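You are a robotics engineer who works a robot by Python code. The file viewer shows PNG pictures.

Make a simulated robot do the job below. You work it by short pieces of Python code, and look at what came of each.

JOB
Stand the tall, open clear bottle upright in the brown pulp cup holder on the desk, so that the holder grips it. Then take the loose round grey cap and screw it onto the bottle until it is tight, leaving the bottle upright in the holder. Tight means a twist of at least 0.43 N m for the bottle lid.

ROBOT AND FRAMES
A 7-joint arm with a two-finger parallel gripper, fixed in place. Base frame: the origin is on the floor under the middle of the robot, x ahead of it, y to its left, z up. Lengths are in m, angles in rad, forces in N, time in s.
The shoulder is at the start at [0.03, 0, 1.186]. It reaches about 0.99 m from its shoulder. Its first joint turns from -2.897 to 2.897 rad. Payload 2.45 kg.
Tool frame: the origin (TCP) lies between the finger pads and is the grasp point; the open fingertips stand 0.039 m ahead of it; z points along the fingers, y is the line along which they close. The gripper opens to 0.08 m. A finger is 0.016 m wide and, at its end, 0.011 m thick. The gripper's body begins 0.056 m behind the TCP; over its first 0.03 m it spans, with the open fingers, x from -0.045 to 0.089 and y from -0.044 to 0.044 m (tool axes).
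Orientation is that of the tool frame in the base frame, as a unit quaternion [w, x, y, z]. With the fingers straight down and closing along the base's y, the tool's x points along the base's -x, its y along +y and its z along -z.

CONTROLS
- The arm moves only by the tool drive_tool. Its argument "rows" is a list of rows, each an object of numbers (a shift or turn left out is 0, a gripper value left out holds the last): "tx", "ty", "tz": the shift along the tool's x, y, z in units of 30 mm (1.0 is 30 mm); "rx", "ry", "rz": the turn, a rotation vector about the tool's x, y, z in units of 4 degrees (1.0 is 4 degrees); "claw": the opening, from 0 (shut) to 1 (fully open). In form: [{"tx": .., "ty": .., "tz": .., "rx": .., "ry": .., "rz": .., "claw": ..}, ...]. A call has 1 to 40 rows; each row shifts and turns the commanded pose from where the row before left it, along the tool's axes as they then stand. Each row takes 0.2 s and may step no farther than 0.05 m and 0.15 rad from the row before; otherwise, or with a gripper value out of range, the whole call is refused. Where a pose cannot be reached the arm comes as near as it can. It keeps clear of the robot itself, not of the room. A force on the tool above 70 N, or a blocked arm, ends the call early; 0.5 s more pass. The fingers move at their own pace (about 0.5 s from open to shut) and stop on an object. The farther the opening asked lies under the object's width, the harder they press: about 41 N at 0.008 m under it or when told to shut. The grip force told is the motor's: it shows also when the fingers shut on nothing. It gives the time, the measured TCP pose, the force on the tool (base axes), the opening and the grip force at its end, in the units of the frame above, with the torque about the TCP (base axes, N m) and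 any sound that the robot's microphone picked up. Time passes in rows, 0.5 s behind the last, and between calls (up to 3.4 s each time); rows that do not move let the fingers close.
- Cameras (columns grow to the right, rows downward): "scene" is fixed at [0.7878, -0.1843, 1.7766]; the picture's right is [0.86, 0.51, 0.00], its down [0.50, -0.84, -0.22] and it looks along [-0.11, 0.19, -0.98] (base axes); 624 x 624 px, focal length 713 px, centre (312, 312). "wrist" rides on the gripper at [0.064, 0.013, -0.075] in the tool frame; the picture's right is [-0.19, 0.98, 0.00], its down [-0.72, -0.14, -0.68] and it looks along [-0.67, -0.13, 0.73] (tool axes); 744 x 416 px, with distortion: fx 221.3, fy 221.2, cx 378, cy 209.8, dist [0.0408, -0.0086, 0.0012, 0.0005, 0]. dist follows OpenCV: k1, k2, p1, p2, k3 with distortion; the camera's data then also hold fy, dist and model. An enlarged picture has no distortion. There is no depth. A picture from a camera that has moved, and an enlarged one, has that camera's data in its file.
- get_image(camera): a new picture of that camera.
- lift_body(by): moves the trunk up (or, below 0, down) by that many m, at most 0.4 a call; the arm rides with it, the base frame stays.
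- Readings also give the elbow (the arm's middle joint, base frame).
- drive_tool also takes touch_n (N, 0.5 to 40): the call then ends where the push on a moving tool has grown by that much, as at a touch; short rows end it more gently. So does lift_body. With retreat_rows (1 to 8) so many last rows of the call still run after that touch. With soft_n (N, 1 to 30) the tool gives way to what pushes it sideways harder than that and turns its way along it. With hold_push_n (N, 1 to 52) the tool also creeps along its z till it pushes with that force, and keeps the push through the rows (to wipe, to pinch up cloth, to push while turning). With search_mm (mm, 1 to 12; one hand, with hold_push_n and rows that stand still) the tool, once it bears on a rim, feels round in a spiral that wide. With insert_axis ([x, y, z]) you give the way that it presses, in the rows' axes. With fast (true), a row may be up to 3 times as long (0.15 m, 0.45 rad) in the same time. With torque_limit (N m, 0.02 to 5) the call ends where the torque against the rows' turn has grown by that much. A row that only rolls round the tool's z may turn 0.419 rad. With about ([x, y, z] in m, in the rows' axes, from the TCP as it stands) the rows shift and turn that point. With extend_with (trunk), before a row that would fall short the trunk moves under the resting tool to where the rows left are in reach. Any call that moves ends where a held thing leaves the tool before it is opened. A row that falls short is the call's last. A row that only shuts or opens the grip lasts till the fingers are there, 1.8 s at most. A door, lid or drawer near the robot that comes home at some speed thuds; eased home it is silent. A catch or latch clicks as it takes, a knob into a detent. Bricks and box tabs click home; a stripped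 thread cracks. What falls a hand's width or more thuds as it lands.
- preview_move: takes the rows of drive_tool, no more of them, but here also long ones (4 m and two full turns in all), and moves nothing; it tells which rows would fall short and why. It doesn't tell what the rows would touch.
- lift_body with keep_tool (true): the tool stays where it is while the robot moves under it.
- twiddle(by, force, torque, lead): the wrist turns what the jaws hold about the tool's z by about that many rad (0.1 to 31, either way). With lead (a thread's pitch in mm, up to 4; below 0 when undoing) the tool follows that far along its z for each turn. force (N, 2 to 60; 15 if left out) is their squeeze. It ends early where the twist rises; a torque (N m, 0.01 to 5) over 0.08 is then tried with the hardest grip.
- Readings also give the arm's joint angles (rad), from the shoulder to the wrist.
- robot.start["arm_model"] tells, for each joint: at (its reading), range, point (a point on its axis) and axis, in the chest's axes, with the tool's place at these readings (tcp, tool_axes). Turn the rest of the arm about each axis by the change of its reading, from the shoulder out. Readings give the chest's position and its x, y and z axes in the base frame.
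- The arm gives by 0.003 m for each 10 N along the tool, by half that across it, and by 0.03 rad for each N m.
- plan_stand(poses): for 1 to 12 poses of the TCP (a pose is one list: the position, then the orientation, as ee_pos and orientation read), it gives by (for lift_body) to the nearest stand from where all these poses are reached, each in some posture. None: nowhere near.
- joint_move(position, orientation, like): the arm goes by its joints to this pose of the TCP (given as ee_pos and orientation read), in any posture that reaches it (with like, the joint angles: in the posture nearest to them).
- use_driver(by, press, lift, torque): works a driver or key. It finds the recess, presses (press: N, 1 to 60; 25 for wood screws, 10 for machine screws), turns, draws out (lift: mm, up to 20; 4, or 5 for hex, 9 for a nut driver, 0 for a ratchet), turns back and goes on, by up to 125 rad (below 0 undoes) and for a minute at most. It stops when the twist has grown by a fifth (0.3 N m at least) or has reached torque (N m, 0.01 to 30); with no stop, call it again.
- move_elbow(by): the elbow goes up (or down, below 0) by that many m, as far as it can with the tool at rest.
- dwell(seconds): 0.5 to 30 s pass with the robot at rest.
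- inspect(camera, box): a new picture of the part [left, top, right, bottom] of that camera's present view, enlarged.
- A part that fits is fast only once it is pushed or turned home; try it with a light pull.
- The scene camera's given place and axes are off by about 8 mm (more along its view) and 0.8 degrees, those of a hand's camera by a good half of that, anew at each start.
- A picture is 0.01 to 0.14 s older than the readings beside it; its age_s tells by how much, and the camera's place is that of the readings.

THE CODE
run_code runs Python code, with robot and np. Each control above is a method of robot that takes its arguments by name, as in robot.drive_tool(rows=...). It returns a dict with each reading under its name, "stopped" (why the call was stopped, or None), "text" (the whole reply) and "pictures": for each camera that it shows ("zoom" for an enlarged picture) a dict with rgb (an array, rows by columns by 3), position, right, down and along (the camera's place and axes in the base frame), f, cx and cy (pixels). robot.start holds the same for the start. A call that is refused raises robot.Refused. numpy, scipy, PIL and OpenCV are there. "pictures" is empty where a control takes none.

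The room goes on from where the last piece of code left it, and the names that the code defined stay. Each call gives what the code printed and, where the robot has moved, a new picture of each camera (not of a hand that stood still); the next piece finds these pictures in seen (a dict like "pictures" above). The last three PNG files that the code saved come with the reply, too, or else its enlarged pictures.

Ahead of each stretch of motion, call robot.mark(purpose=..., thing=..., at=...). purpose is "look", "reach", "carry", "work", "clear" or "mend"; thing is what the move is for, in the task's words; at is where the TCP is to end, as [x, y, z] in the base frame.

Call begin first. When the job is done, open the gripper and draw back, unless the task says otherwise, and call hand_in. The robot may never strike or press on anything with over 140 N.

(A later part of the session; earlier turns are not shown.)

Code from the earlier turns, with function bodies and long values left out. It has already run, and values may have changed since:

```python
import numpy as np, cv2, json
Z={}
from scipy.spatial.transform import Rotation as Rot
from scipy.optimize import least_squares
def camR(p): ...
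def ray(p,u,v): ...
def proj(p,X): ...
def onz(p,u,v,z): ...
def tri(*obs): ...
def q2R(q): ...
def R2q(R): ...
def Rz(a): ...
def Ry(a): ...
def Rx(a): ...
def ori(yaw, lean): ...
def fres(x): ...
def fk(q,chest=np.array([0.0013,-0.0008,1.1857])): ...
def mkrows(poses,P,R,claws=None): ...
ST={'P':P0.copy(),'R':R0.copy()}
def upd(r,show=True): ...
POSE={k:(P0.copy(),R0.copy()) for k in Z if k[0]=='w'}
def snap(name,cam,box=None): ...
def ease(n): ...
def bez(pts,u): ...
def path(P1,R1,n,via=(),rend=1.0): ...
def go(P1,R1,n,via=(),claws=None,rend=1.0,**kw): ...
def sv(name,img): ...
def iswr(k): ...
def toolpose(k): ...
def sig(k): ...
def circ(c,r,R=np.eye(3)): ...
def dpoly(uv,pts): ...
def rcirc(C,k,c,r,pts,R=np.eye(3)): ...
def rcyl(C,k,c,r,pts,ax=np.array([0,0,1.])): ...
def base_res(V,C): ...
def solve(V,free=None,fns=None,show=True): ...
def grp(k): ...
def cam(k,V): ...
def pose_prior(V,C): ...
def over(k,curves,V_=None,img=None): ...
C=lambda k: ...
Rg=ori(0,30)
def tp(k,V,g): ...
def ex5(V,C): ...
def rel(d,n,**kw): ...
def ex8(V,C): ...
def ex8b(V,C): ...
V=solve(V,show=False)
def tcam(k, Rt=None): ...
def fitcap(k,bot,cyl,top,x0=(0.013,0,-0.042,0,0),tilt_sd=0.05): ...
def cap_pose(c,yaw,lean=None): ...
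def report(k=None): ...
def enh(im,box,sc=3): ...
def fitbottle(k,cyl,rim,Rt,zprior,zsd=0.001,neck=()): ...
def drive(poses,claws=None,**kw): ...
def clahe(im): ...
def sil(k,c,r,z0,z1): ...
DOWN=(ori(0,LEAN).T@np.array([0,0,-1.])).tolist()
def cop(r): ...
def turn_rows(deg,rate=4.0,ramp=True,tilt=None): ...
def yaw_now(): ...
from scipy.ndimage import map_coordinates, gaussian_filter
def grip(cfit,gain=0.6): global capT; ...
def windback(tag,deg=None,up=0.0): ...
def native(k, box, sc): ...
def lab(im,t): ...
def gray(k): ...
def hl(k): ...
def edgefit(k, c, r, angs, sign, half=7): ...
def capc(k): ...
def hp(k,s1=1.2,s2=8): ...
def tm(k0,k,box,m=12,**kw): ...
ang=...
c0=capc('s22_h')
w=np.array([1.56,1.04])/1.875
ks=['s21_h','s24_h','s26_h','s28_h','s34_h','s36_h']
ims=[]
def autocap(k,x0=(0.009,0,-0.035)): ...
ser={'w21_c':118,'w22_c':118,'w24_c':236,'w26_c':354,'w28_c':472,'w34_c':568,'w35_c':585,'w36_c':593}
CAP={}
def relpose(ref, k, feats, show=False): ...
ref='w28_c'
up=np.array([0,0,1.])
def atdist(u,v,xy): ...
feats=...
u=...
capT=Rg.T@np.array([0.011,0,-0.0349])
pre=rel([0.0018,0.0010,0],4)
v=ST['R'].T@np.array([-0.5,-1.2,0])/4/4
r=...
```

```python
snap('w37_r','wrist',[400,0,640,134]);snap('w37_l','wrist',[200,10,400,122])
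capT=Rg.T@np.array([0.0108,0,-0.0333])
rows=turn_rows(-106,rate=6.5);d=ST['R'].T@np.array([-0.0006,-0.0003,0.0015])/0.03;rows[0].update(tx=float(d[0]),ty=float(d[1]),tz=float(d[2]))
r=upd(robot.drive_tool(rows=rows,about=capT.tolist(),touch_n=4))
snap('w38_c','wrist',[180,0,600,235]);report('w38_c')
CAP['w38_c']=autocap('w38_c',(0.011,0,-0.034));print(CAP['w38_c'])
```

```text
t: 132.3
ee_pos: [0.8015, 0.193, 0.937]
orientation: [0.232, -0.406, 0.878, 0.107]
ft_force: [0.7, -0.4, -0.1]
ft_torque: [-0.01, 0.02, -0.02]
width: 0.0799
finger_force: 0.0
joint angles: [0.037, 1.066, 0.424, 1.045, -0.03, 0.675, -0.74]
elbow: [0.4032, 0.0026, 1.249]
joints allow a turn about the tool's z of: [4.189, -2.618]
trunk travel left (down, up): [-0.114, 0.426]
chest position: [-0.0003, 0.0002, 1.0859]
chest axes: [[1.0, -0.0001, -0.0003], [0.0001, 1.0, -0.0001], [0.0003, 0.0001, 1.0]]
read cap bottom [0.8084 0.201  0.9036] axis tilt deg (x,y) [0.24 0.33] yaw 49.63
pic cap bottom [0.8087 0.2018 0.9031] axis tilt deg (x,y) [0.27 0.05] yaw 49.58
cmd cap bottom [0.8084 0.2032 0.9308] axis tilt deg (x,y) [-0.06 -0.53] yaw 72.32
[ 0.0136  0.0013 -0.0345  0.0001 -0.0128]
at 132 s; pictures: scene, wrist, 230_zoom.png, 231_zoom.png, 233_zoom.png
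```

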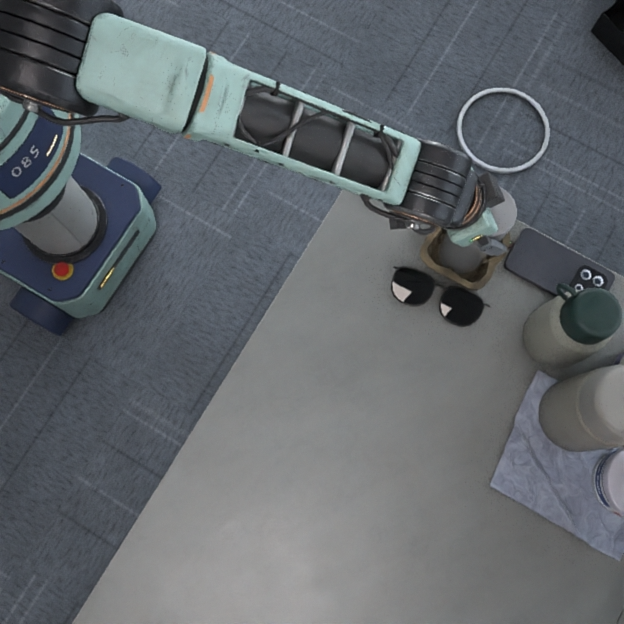

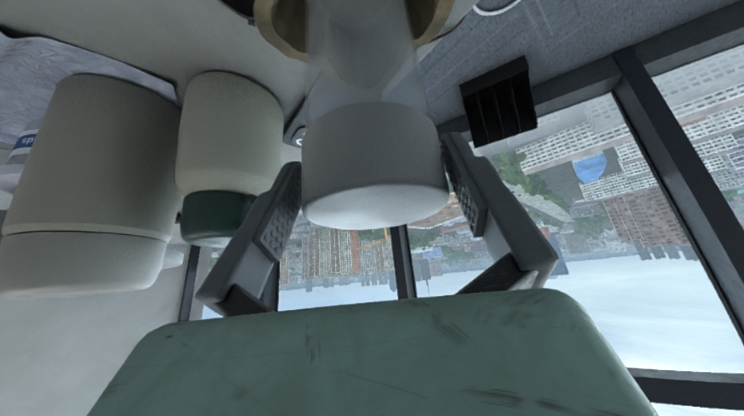

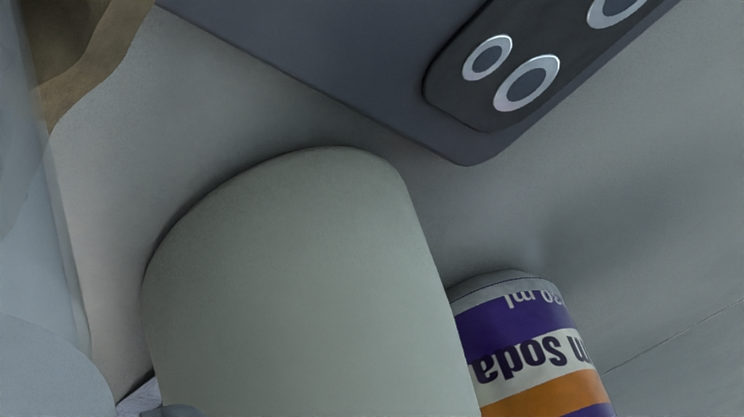

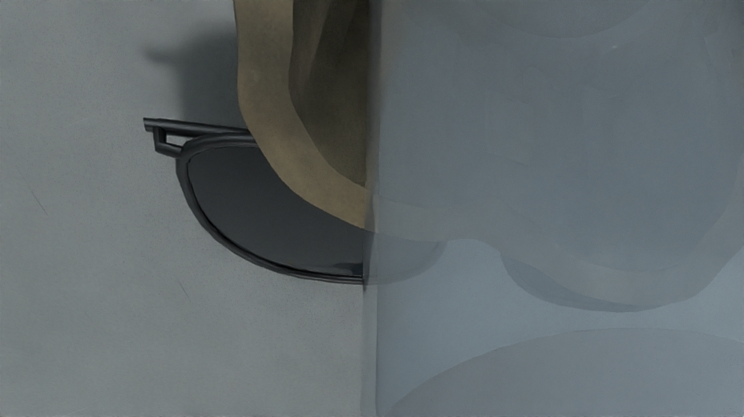

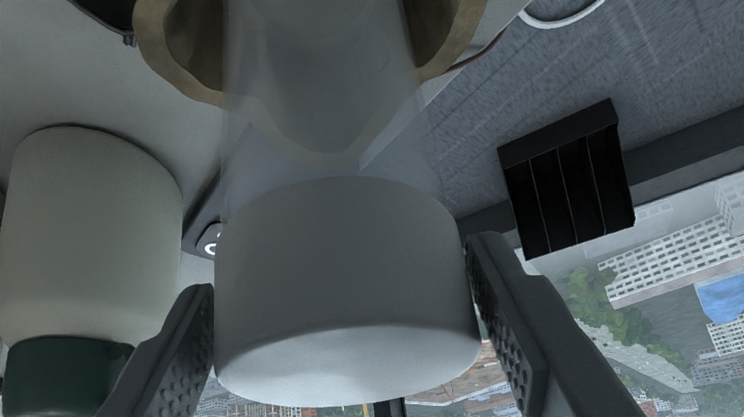

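```python
robot.mark(purpose='work',thing='screw the grey cap tight on the bottle',at=cap_pose([0.8088,0.202,0.901],-45)[0].tolist())
d=Rg.T@np.array([0.0025,0.0009,0])/0.03
r=upd(robot.drive_tool(rows=[dict(tx=float(d[0]),ty=float(d[1]),tz=float(d[2])),{'claw':0.0}]))
capT=Rg.T@np.array([0.012,0,-0.0345])
pre=rel([-0.0025,0,0],4);v=ST['R'].T@np.array([-0.3,2.1,0])/4/4
for row in pre: row.update(rx=float(v[0]),ry=float(v[1]),rz=float(v[2]))
if r['finger_force']>35:
    r=upd(robot.drive_tool(rows=pre+[{}],about=capT.tolist(),hold_push_n=50,insert_axis=DOWN));cop(r);report()
    snap('w39_c','wrist',[180,0,600,235]);CAP['w39_c']=autocap('w39_c',(0.012,0,-0.034));print(CAP['w39_c'])
    capT=Rg.T@np.array([CAP['w39_c'][0],0,CAP['w39_c'][2]])
    if not r['stopped'] and np.linalg.norm(r['ft_force'][:2])<6 and abs(CAP['w39_c'][0]-0.012)<0.003:
        r=upd(robot.drive_tool(rows=turn_rows(30,rate=3.5),about=capT.tolist(),hold_push_n=50,insert_axis=DOWN,torque_limit=0.6));cop(r)
snap('w40_c','wrist',[180,0,600,235]);snap('s40_h','scene',[414,175,538,299]);report('w40_c')
```

```text
t: 133.5
ee_pos: [0.8031, 0.1949, 0.9363]
orientation: [0.232, -0.406, 0.878, 0.107]
ft_force: [0.4, -0.6, -0.5]
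ft_torque: [0.04, -0.03, 0.01]
width: 0.0729
finger_force: 40.7
joint angles: [0.03, 1.072, 0.422, 1.035, -0.031, 0.681, -0.737]
elbow: [0.4013, 0.0036, 1.2465]
joints allow a turn about the tool's z of: [4.189, -2.618]
trunk travel left (down, up): [-0.114, 0.426]
chest position: [-0.0001, 0.0001, 1.0859]
chest axes: [[1.0, -0.0001, -0.0004], [0.0001, 1.0, 0.0], [0.0004, 0.0, 1.0]]
t: 134.9
ee_pos: [0.802, 0.1955, 0.9367]
orientation: [0.235, -0.403, 0.878, 0.111]
ft_force: [2.3, 0.9, 43.9]
ft_torque: [-0.1, -0.43, 0.06]
width: 0.0729
finger_force: 40.5
joint angles: [0.031, 1.082, 0.424, 1.025, -0.028, 0.681, -0.738]
elbow: [0.4028, 0.0088, 1.2461]
joints allow a turn about the tool's z of: [4.189, -2.618]
trunk travel left (down, up): [-0.114, 0.426]
chest position: [-0.0035, -0.0002, 1.0852]
chest axes: [[1.0, 0.0, 0.0027], [0.0, 1.0, 0.0006], [-0.0027, -0.0006, 1.0]]
F [ 2.3  0.9 43.9] T about cap bottom [-0.5387 -0.0122  0.0744] centre of pressure [ 0.0003 -0.0123]
read cap bottom [0.8097 0.2048 0.9022] axis tilt deg (x,y) [ 0.17 -0.29] yaw 49.39
cmd cap bottom [0.8088 0.2044 0.9296] axis tilt deg (x,y) [-0.06 -0.53] yaw 72.32
[ 0.0097 -0.0003 -0.0346  0.0008 -0.0116]
t: 138.5
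ee_pos: [0.7983, 0.2006, 0.9372]
orientation: [0.256, -0.17, 0.951, 0.045]
ft_force: [1.3, -3.2, 49.9]
ft_torque: [-0.17, -0.31, 0.48]
width: 0.0729
finger_force: 40.3
joint angles: [-0.206, 0.981, 0.066, 1.161, 0.012, 0.482, -0.133]
elbow: [0.3811, 0.0785, 1.2789]
joints allow a turn about the tool's z of: [3.665, -3.491]
trunk travel left (down, up): [-0.114, 0.426]
chest position: [-0.0036, -0.0005, 1.0857]
chest axes: [[1.0, -0.0001, 0.0033], [0.0001, 1.0, 0.0009], [-0.0033, -0.0009, 1.0]]
F [ 1.3 -3.2 49.9] T about cap bottom [-0.2251  0.1913  0.5136] centre of pressure [-0.0038 -0.0045]
read cap bottom [0.8074 0.2039 0.9026] axis tilt deg (x,y) [-0.14  0.04] yaw 20.25
pic cap bottom [0.8088 0.2026 0.9008] axis tilt deg (x,y) [-0.27 -0.12] yaw 20.22
cmd cap bottom [0.8081 0.2021 0.9295] axis tilt deg (x,y) [-0.06 -0.53] yaw 72.32
at 139 s; pictures: scene, wrist, 237_zoom.png, 239_zoom.png, 240_zoom.png
```

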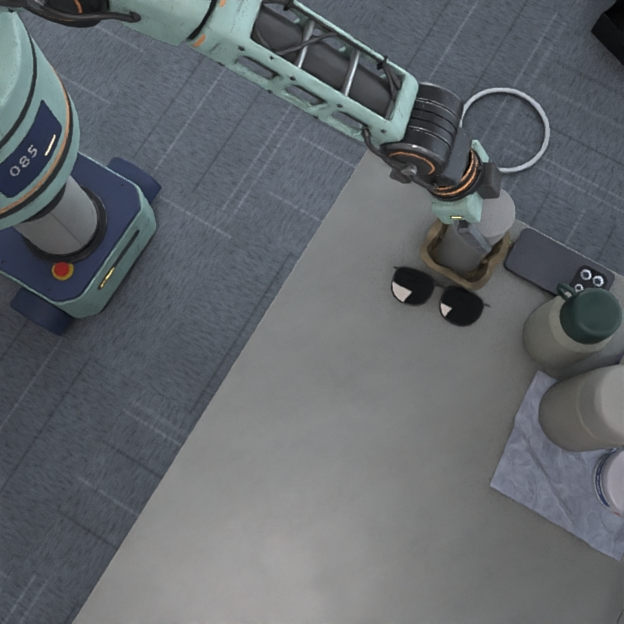

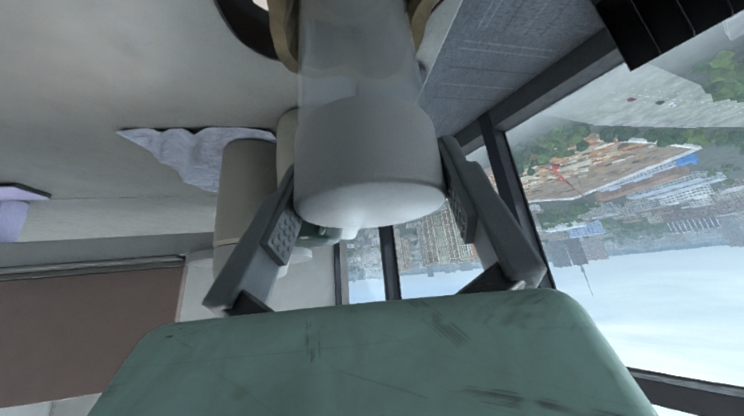

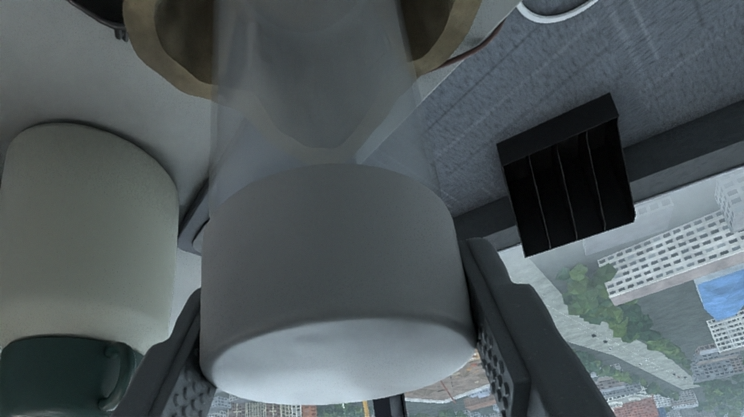

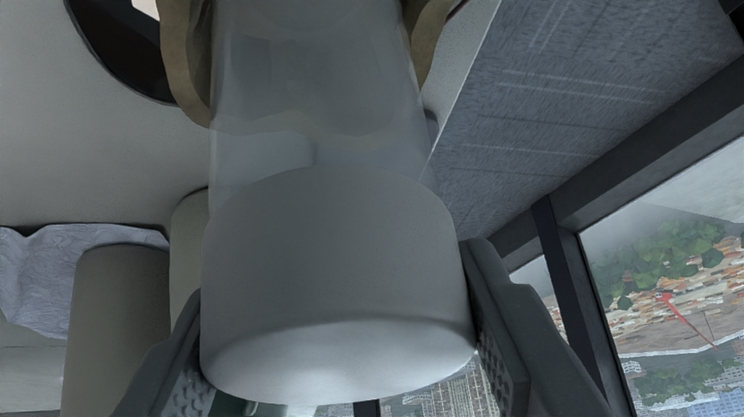

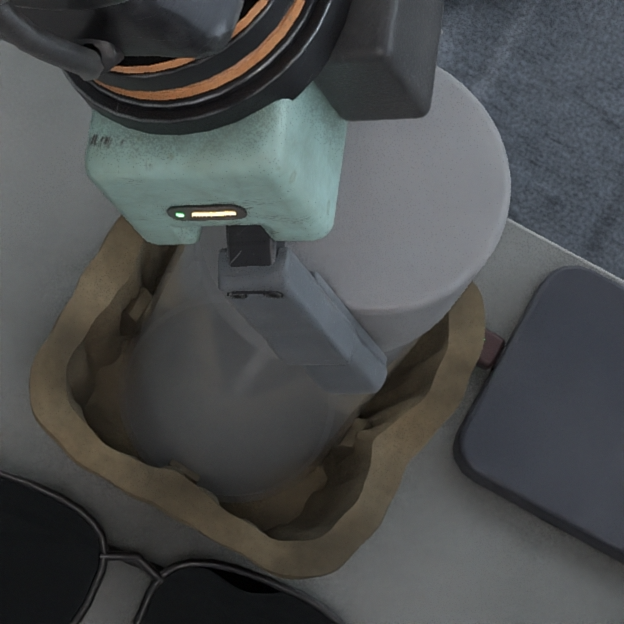

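```python
r=upd(robot.drive_tool(rows=turn_rows(30,rate=5,ramp=False),about=capT.tolist(),hold_push_n=52,insert_axis=DOWN,torque_limit=0.45));cop(r)
snap('s41_h','scene',[414,175,538,299]);d,q=tm('s40_h','s41_h',[250,520,370,590]);print('holder corner moved',d,q)
if not r['stopped'] and np.linalg.norm(d)<9 and q>0.8:
    r=upd(robot.drive_tool(rows=turn_rows(37,rate=5,ramp=False),about=capT.tolist(),hold_push_n=52,insert_axis=DOWN,torque_limit=0.45));cop(r)
snap('w42_c','wrist',[180,0,600,235]);snap('s42_h','scene',[414,175,538,299]);report('w42_c')
CAP['w42_c']=autocap('w42_c',(0.0097,0,-0.0346));print(CAP['w42_c'])
try: print(relpose(ref,'w42_c',feats[:8]))
except Exception as e: print(e)
```

```text
t: 140.2
ee_pos: [0.7966, 0.2059, 0.9369]
orientation: [0.26, 0.078, 0.962, -0.021]
ft_force: [0.1, -1.3, 51.4]
ft_torque: [-0.23, -0.32, 0.44]
width: 0.0729
finger_force: 40.7
joint angles: [-0.492, 1.035, -0.342, 1.101, 0.054, 0.574, 0.504]
elbow: [0.3574, 0.1603, 1.2588]
joints allow a turn about the tool's z of: [2.967, -4.014]
trunk travel left (down, up): [-0.114, 0.426]
chest position: [-0.0038, -0.0005, 1.0857]
chest axes: [[1.0, -0.0001, 0.0035], [0.0001, 1.0, 0.001], [-0.0035, -0.001, 1.0]]
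F [ 0.1 -1.3 51.4] T about cap bottom [-0.1042  0.181   0.4524] centre of pressure [-0.0035 -0.002 ]
holder corner moved [-1.35 -0.35] 0.98397386
t: 142.4
ee_pos: [0.8001, 0.2132, 0.9363]
orientation: [0.238, 0.38, 0.888, -0.107]
ft_force: [-1.6, -3.1, 52.4]
ft_torque: [-0.25, -0.31, 0.46]
width: 0.0729
finger_force: 40.5
joint angles: [-0.578, 1.269, -0.616, 0.681, 0.098, 1.072, 1.192]
elbow: [0.3752, 0.198, 1.1756]
joints allow a turn about the tool's z of: [1.92, -4.538]
trunk travel left (down, up): [-0.114, 0.426]
chest position: [-0.0039, -0.0006, 1.0857]
chest axes: [[1.0, -0.0001, 0.0036], [0.0001, 1.0, 0.0011], [-0.0036, -0.0011, 1.0]]
F [-1.6 -3.1 52.4] T about cap bottom [ 0.2408 -0.0237  0.4919] centre of pressure [0.0005 0.0046]
read cap bottom [0.8066 0.2059 0.9018] axis tilt deg (x,y) [0.22 0.53] yaw -46.48
pic cap bottom [0.8067 0.2052 0.902 ] axis tilt deg (x,y) [-0.1   0.56] yaw -46.28
cmd cap bottom [0.8081 0.2021 0.9295] axis tilt deg (x,y) [-0.06 -0.53] yaw 72.32
[ 0.0095 -0.0003 -0.0345 -0.0018 -0.0049]
(array([0.8068, 0.2043, 0.9007]), 8, np.float64(0.49))
at 142 s; pictures: scene, wrist, 243_zoom.png, 245_zoom.png, 246_zoom.png
```

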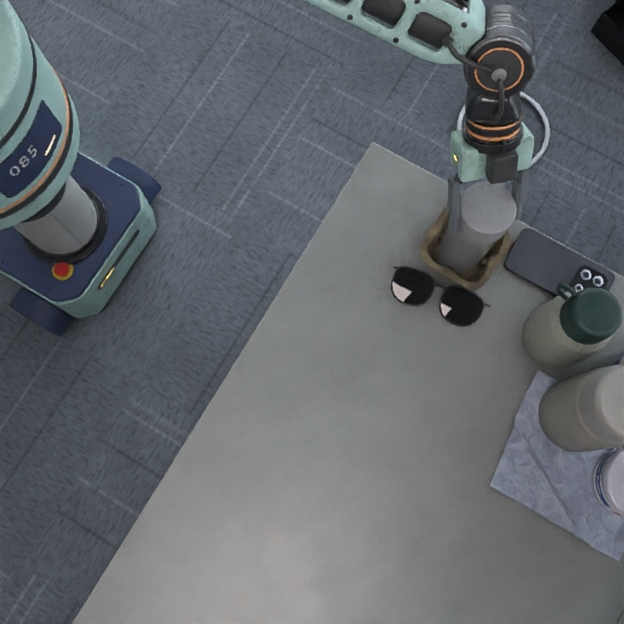

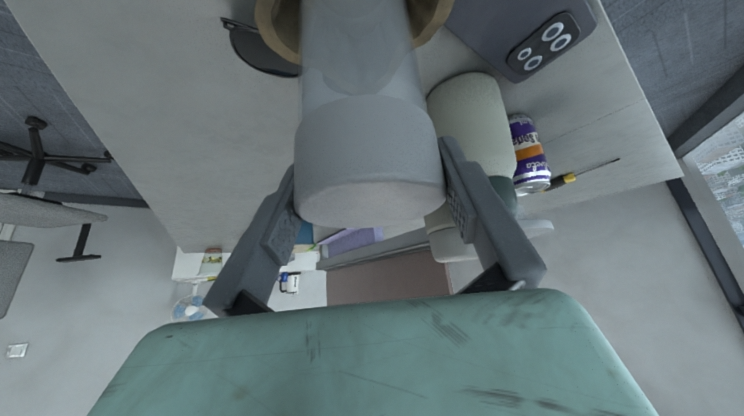

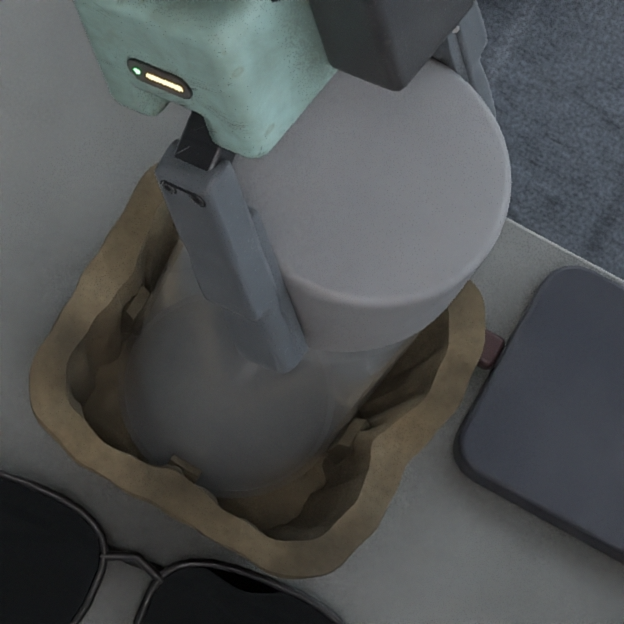

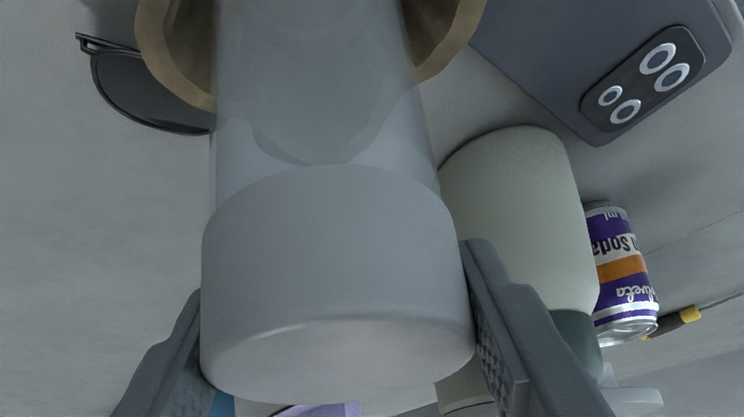

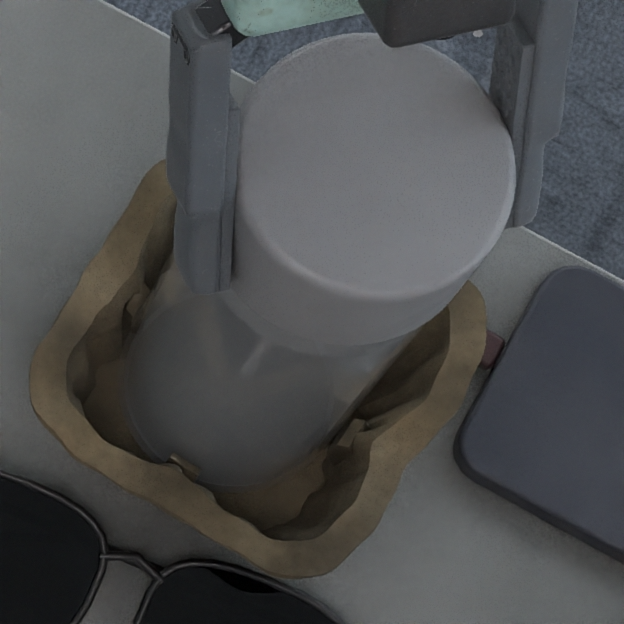

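```python
pre=rel([0.0017,-0.0010,0],4);v=ST['R'].T@np.array([0.4,-2.2,0])/4/4
for row in pre: row.update(rx=float(v[0]),ry=float(v[1]),rz=float(v[2]))
Pend=np.array([0.66,0.21,1.07])
robot.mark(purpose='clear',thing='capped bottle in the pulp cup holder',at=Pend.tolist())
r=upd(robot.drive_tool(rows=pre+[{}]*2,about=capT.tolist(),hold_push_n=2,insert_axis=DOWN));cop(r);report()
if r['ft_force'][2]<7:
    r=upd(robot.drive_tool(rows=[{'claw':1.0}]))
snap('w43_c','wrist',[180,0,600,235]);snap('s43_h','scene',[414,175,538,299]);report('w43_c')
CAP['w43_c']=autocap('w43_c',(0.0097,0,-0.0335));print(CAP['w43_c']);print(relpose(ref,'w43_c',feats[:8]))
```

```text
t: 143.7
ee_pos: [0.8007, 0.211, 0.9371]
orientation: [0.236, 0.391, 0.884, -0.104]
ft_force: [-0.7, 0.9, 2.7]
mean force: [-0.33, 0.88, 5.09]
ft_torque: [-0.02, -0.04, -0.01]
width: 0.0729
finger_force: 40.2
joint angles: [-0.583, 1.248, -0.618, 0.717, 0.103, 1.059, 1.21]
elbow: [0.3693, 0.1974, 1.1818]
joints allow a turn about the tool's z of: [1.92, -4.538]
trunk travel left (down, up): [-0.114, 0.426]
chest position: [0.0004, -0.0005, 1.0853]
chest axes: [[1.0, 0.0, -0.0002], [0.0, 1.0, 0.0], [0.0002, 0.0, 1.0]]
F [-0.7  0.9  2.7] T about cap bottom [-0.032  -0.0468 -0.0109] centre of pressure [ 0.0173 -0.0119]
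read cap bottom [0.8072 0.2039 0.9025] axis tilt deg (x,y) [ 0.05 -0.12] yaw -47.71
cmd cap bottom [0.8081 0.2021 0.9295] axis tilt deg (x,y) [-0.06 -0.53] yaw 72.32
t: 144.6
ee_pos: [0.8003, 0.2097, 0.9347]
orientation: [0.236, 0.391, 0.884, -0.104]
ft_force: [0.4, 0.1, 0.8]
mean force: [-0.26, 0.51, 1.77]
ft_torque: [0.0, 0.0, -0.03]
width: 0.0801
finger_force: 0.0
joint angles: [-0.583, 1.25, -0.618, 0.721, 0.101, 1.054, 1.21]
elbow: [0.3693, 0.1974, 1.1818]
joints allow a turn about the tool's z of: [1.92, -4.538]
trunk travel left (down, up): [-0.114, 0.426]
chest position: [0.0005, -0.0004, 1.0854]
chest axes: [[1.0, -0.0001, -0.0004], [0.0001, 1.0, -0.0001], [0.0004, 0.0001, 1.0]]
read cap bottom [0.8068 0.2026 0.9001] axis tilt deg (x,y) [ 0.05 -0.12] yaw -47.71
pic cap bottom [0.808  0.2021 0.8999] axis tilt deg (x,y) [-0.14 -0.09] yaw -47.56
cmd cap bottom [0.8081 0.2021 0.9295] axis tilt deg (x,y) [-0.06 -0.53] yaw 72.32
[ 0.0092  0.0002 -0.0325 -0.0058 -0.0057]
(array([0.8075, 0.2021, 0.9014]), 7, np.float64(0.29))
at 145 s; pictures: scene, wrist, 250_zoom.png, 251_zoom.png
```

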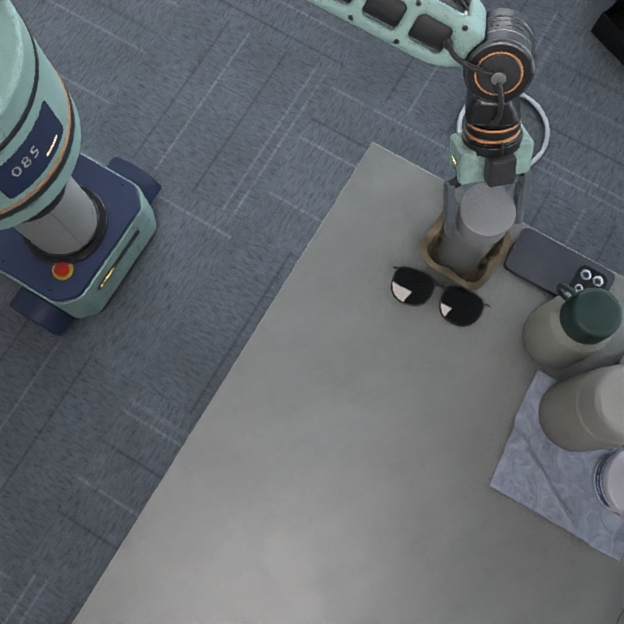

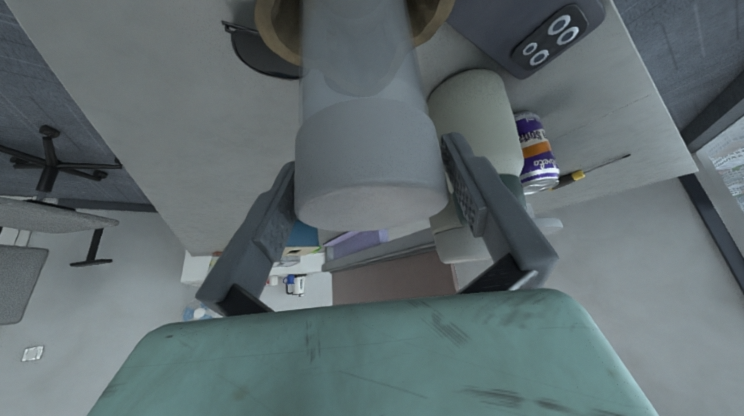

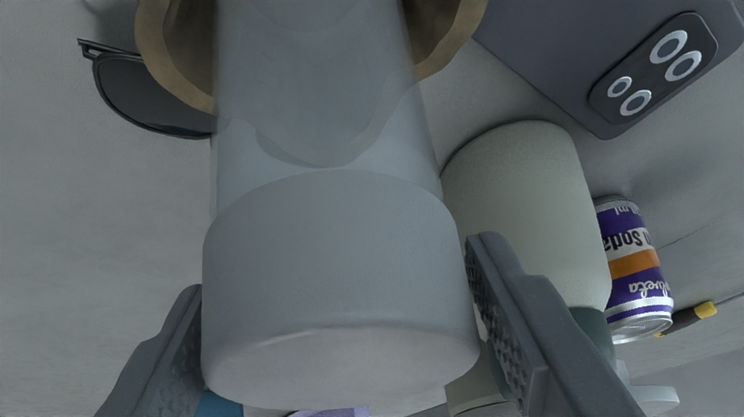

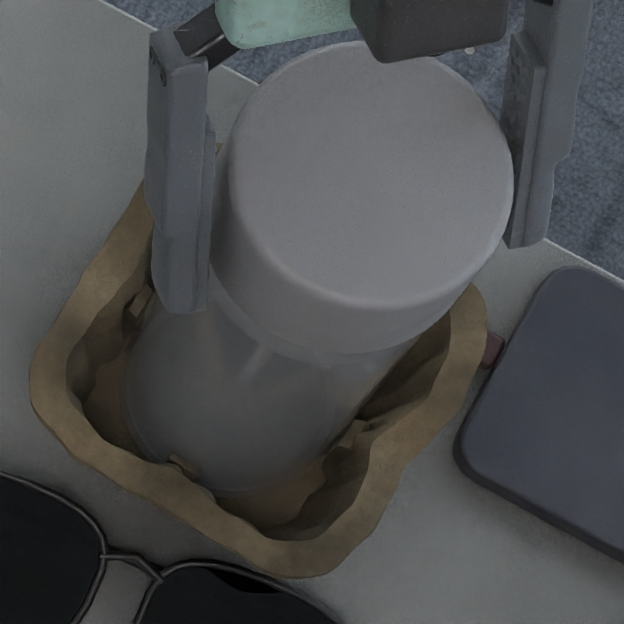

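```python
R=ST['R'].copy();P=ST['P'].copy()
Pend=P-0.10*R[:,2]+R@Rg.T@np.array([-0.07,0,0.02])
robot.mark(purpose='clear',thing='capped bottle in the pulp cup holder',at=Pend.tolist())
r=go(Pend,R,10,via=[P-0.08*R[:,2]])
snap('s44','scene',[385,160,555,330]);snap('w44','wrist',[250,10,530,170])
sv('a',np.hstack([native('s_holder',[385,180,535,330],4),native('s44',[385,180,535,330],4)]));sv('b',np.rot90(Z['w44']['rgb'],2))
```

```text
t: 147.0
ee_pos: [0.721, 0.2987, 1.0414]
orientation: [0.236, 0.391, 0.884, -0.104]
ft_force: [0.3, -0.4, 0.2]
ft_torque: [-0.02, 0.03, -0.01]
width: 0.0801
finger_force: 0.1
joint angles: [-0.803, 1.035, -0.654, 0.897, 0.054, 1.162, 1.29]
elbow: [0.2993, 0.245, 1.2673]
joints allow a turn about the tool's z of: [1.92, -4.538]
trunk travel left (down, up): [-0.114, 0.426]
chest position: [0.0005, -0.0003, 1.0854]
chest axes: [[1.0, -0.0001, -0.0004], [0.0001, 1.0, -0.0002], [0.0004, 0.0002, 1.0]]
err [ 0.0013  0.0004 -0.0002] [0. 0. 0.]
at 147 s; pictures: scene, wrist, a.png, b.png
```

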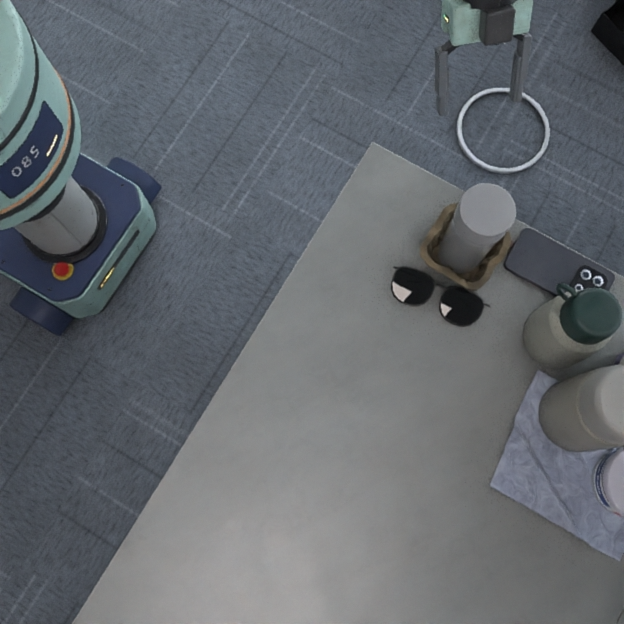

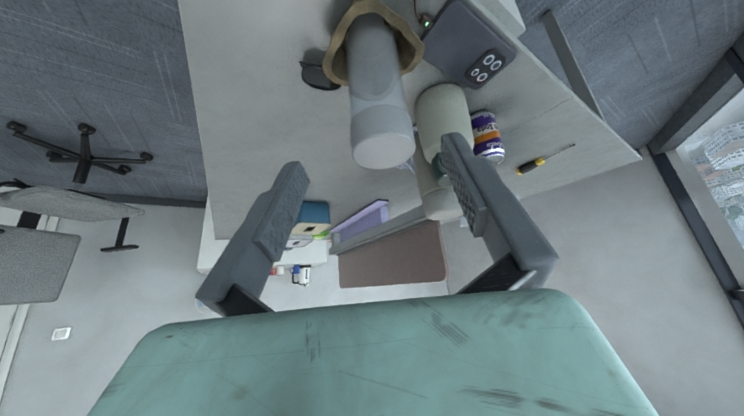

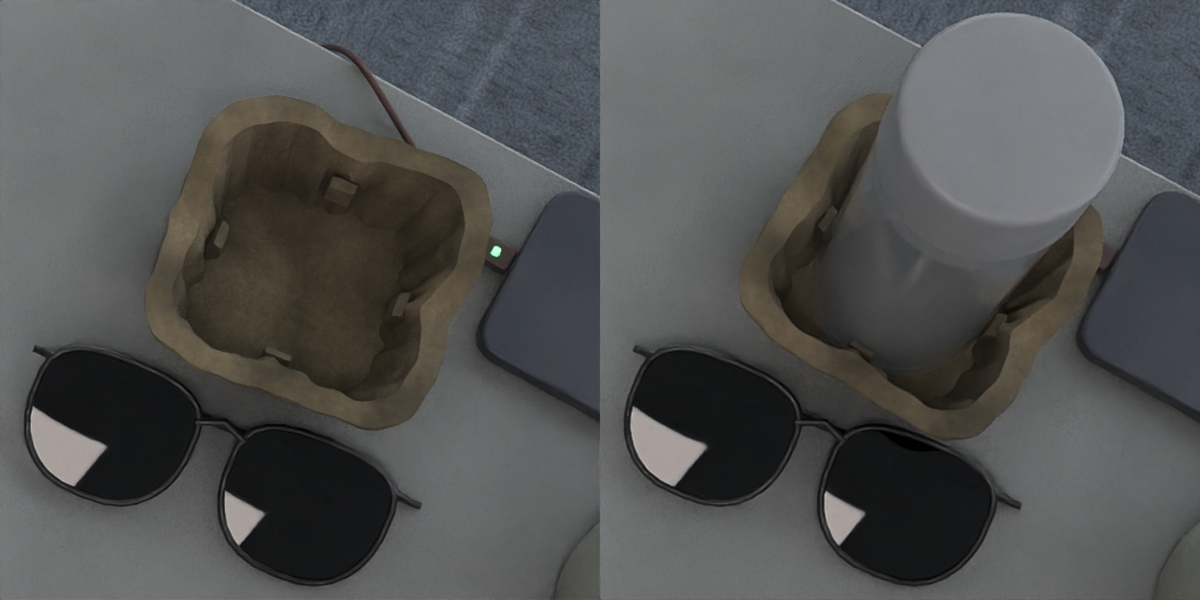

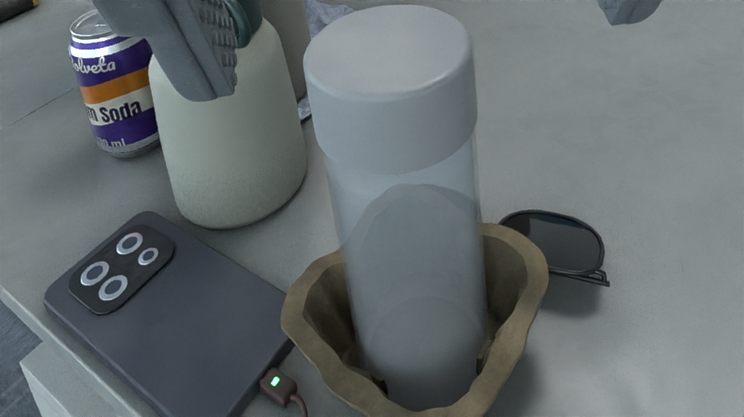

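Request:
hand_in()

```text
Handed in.
```

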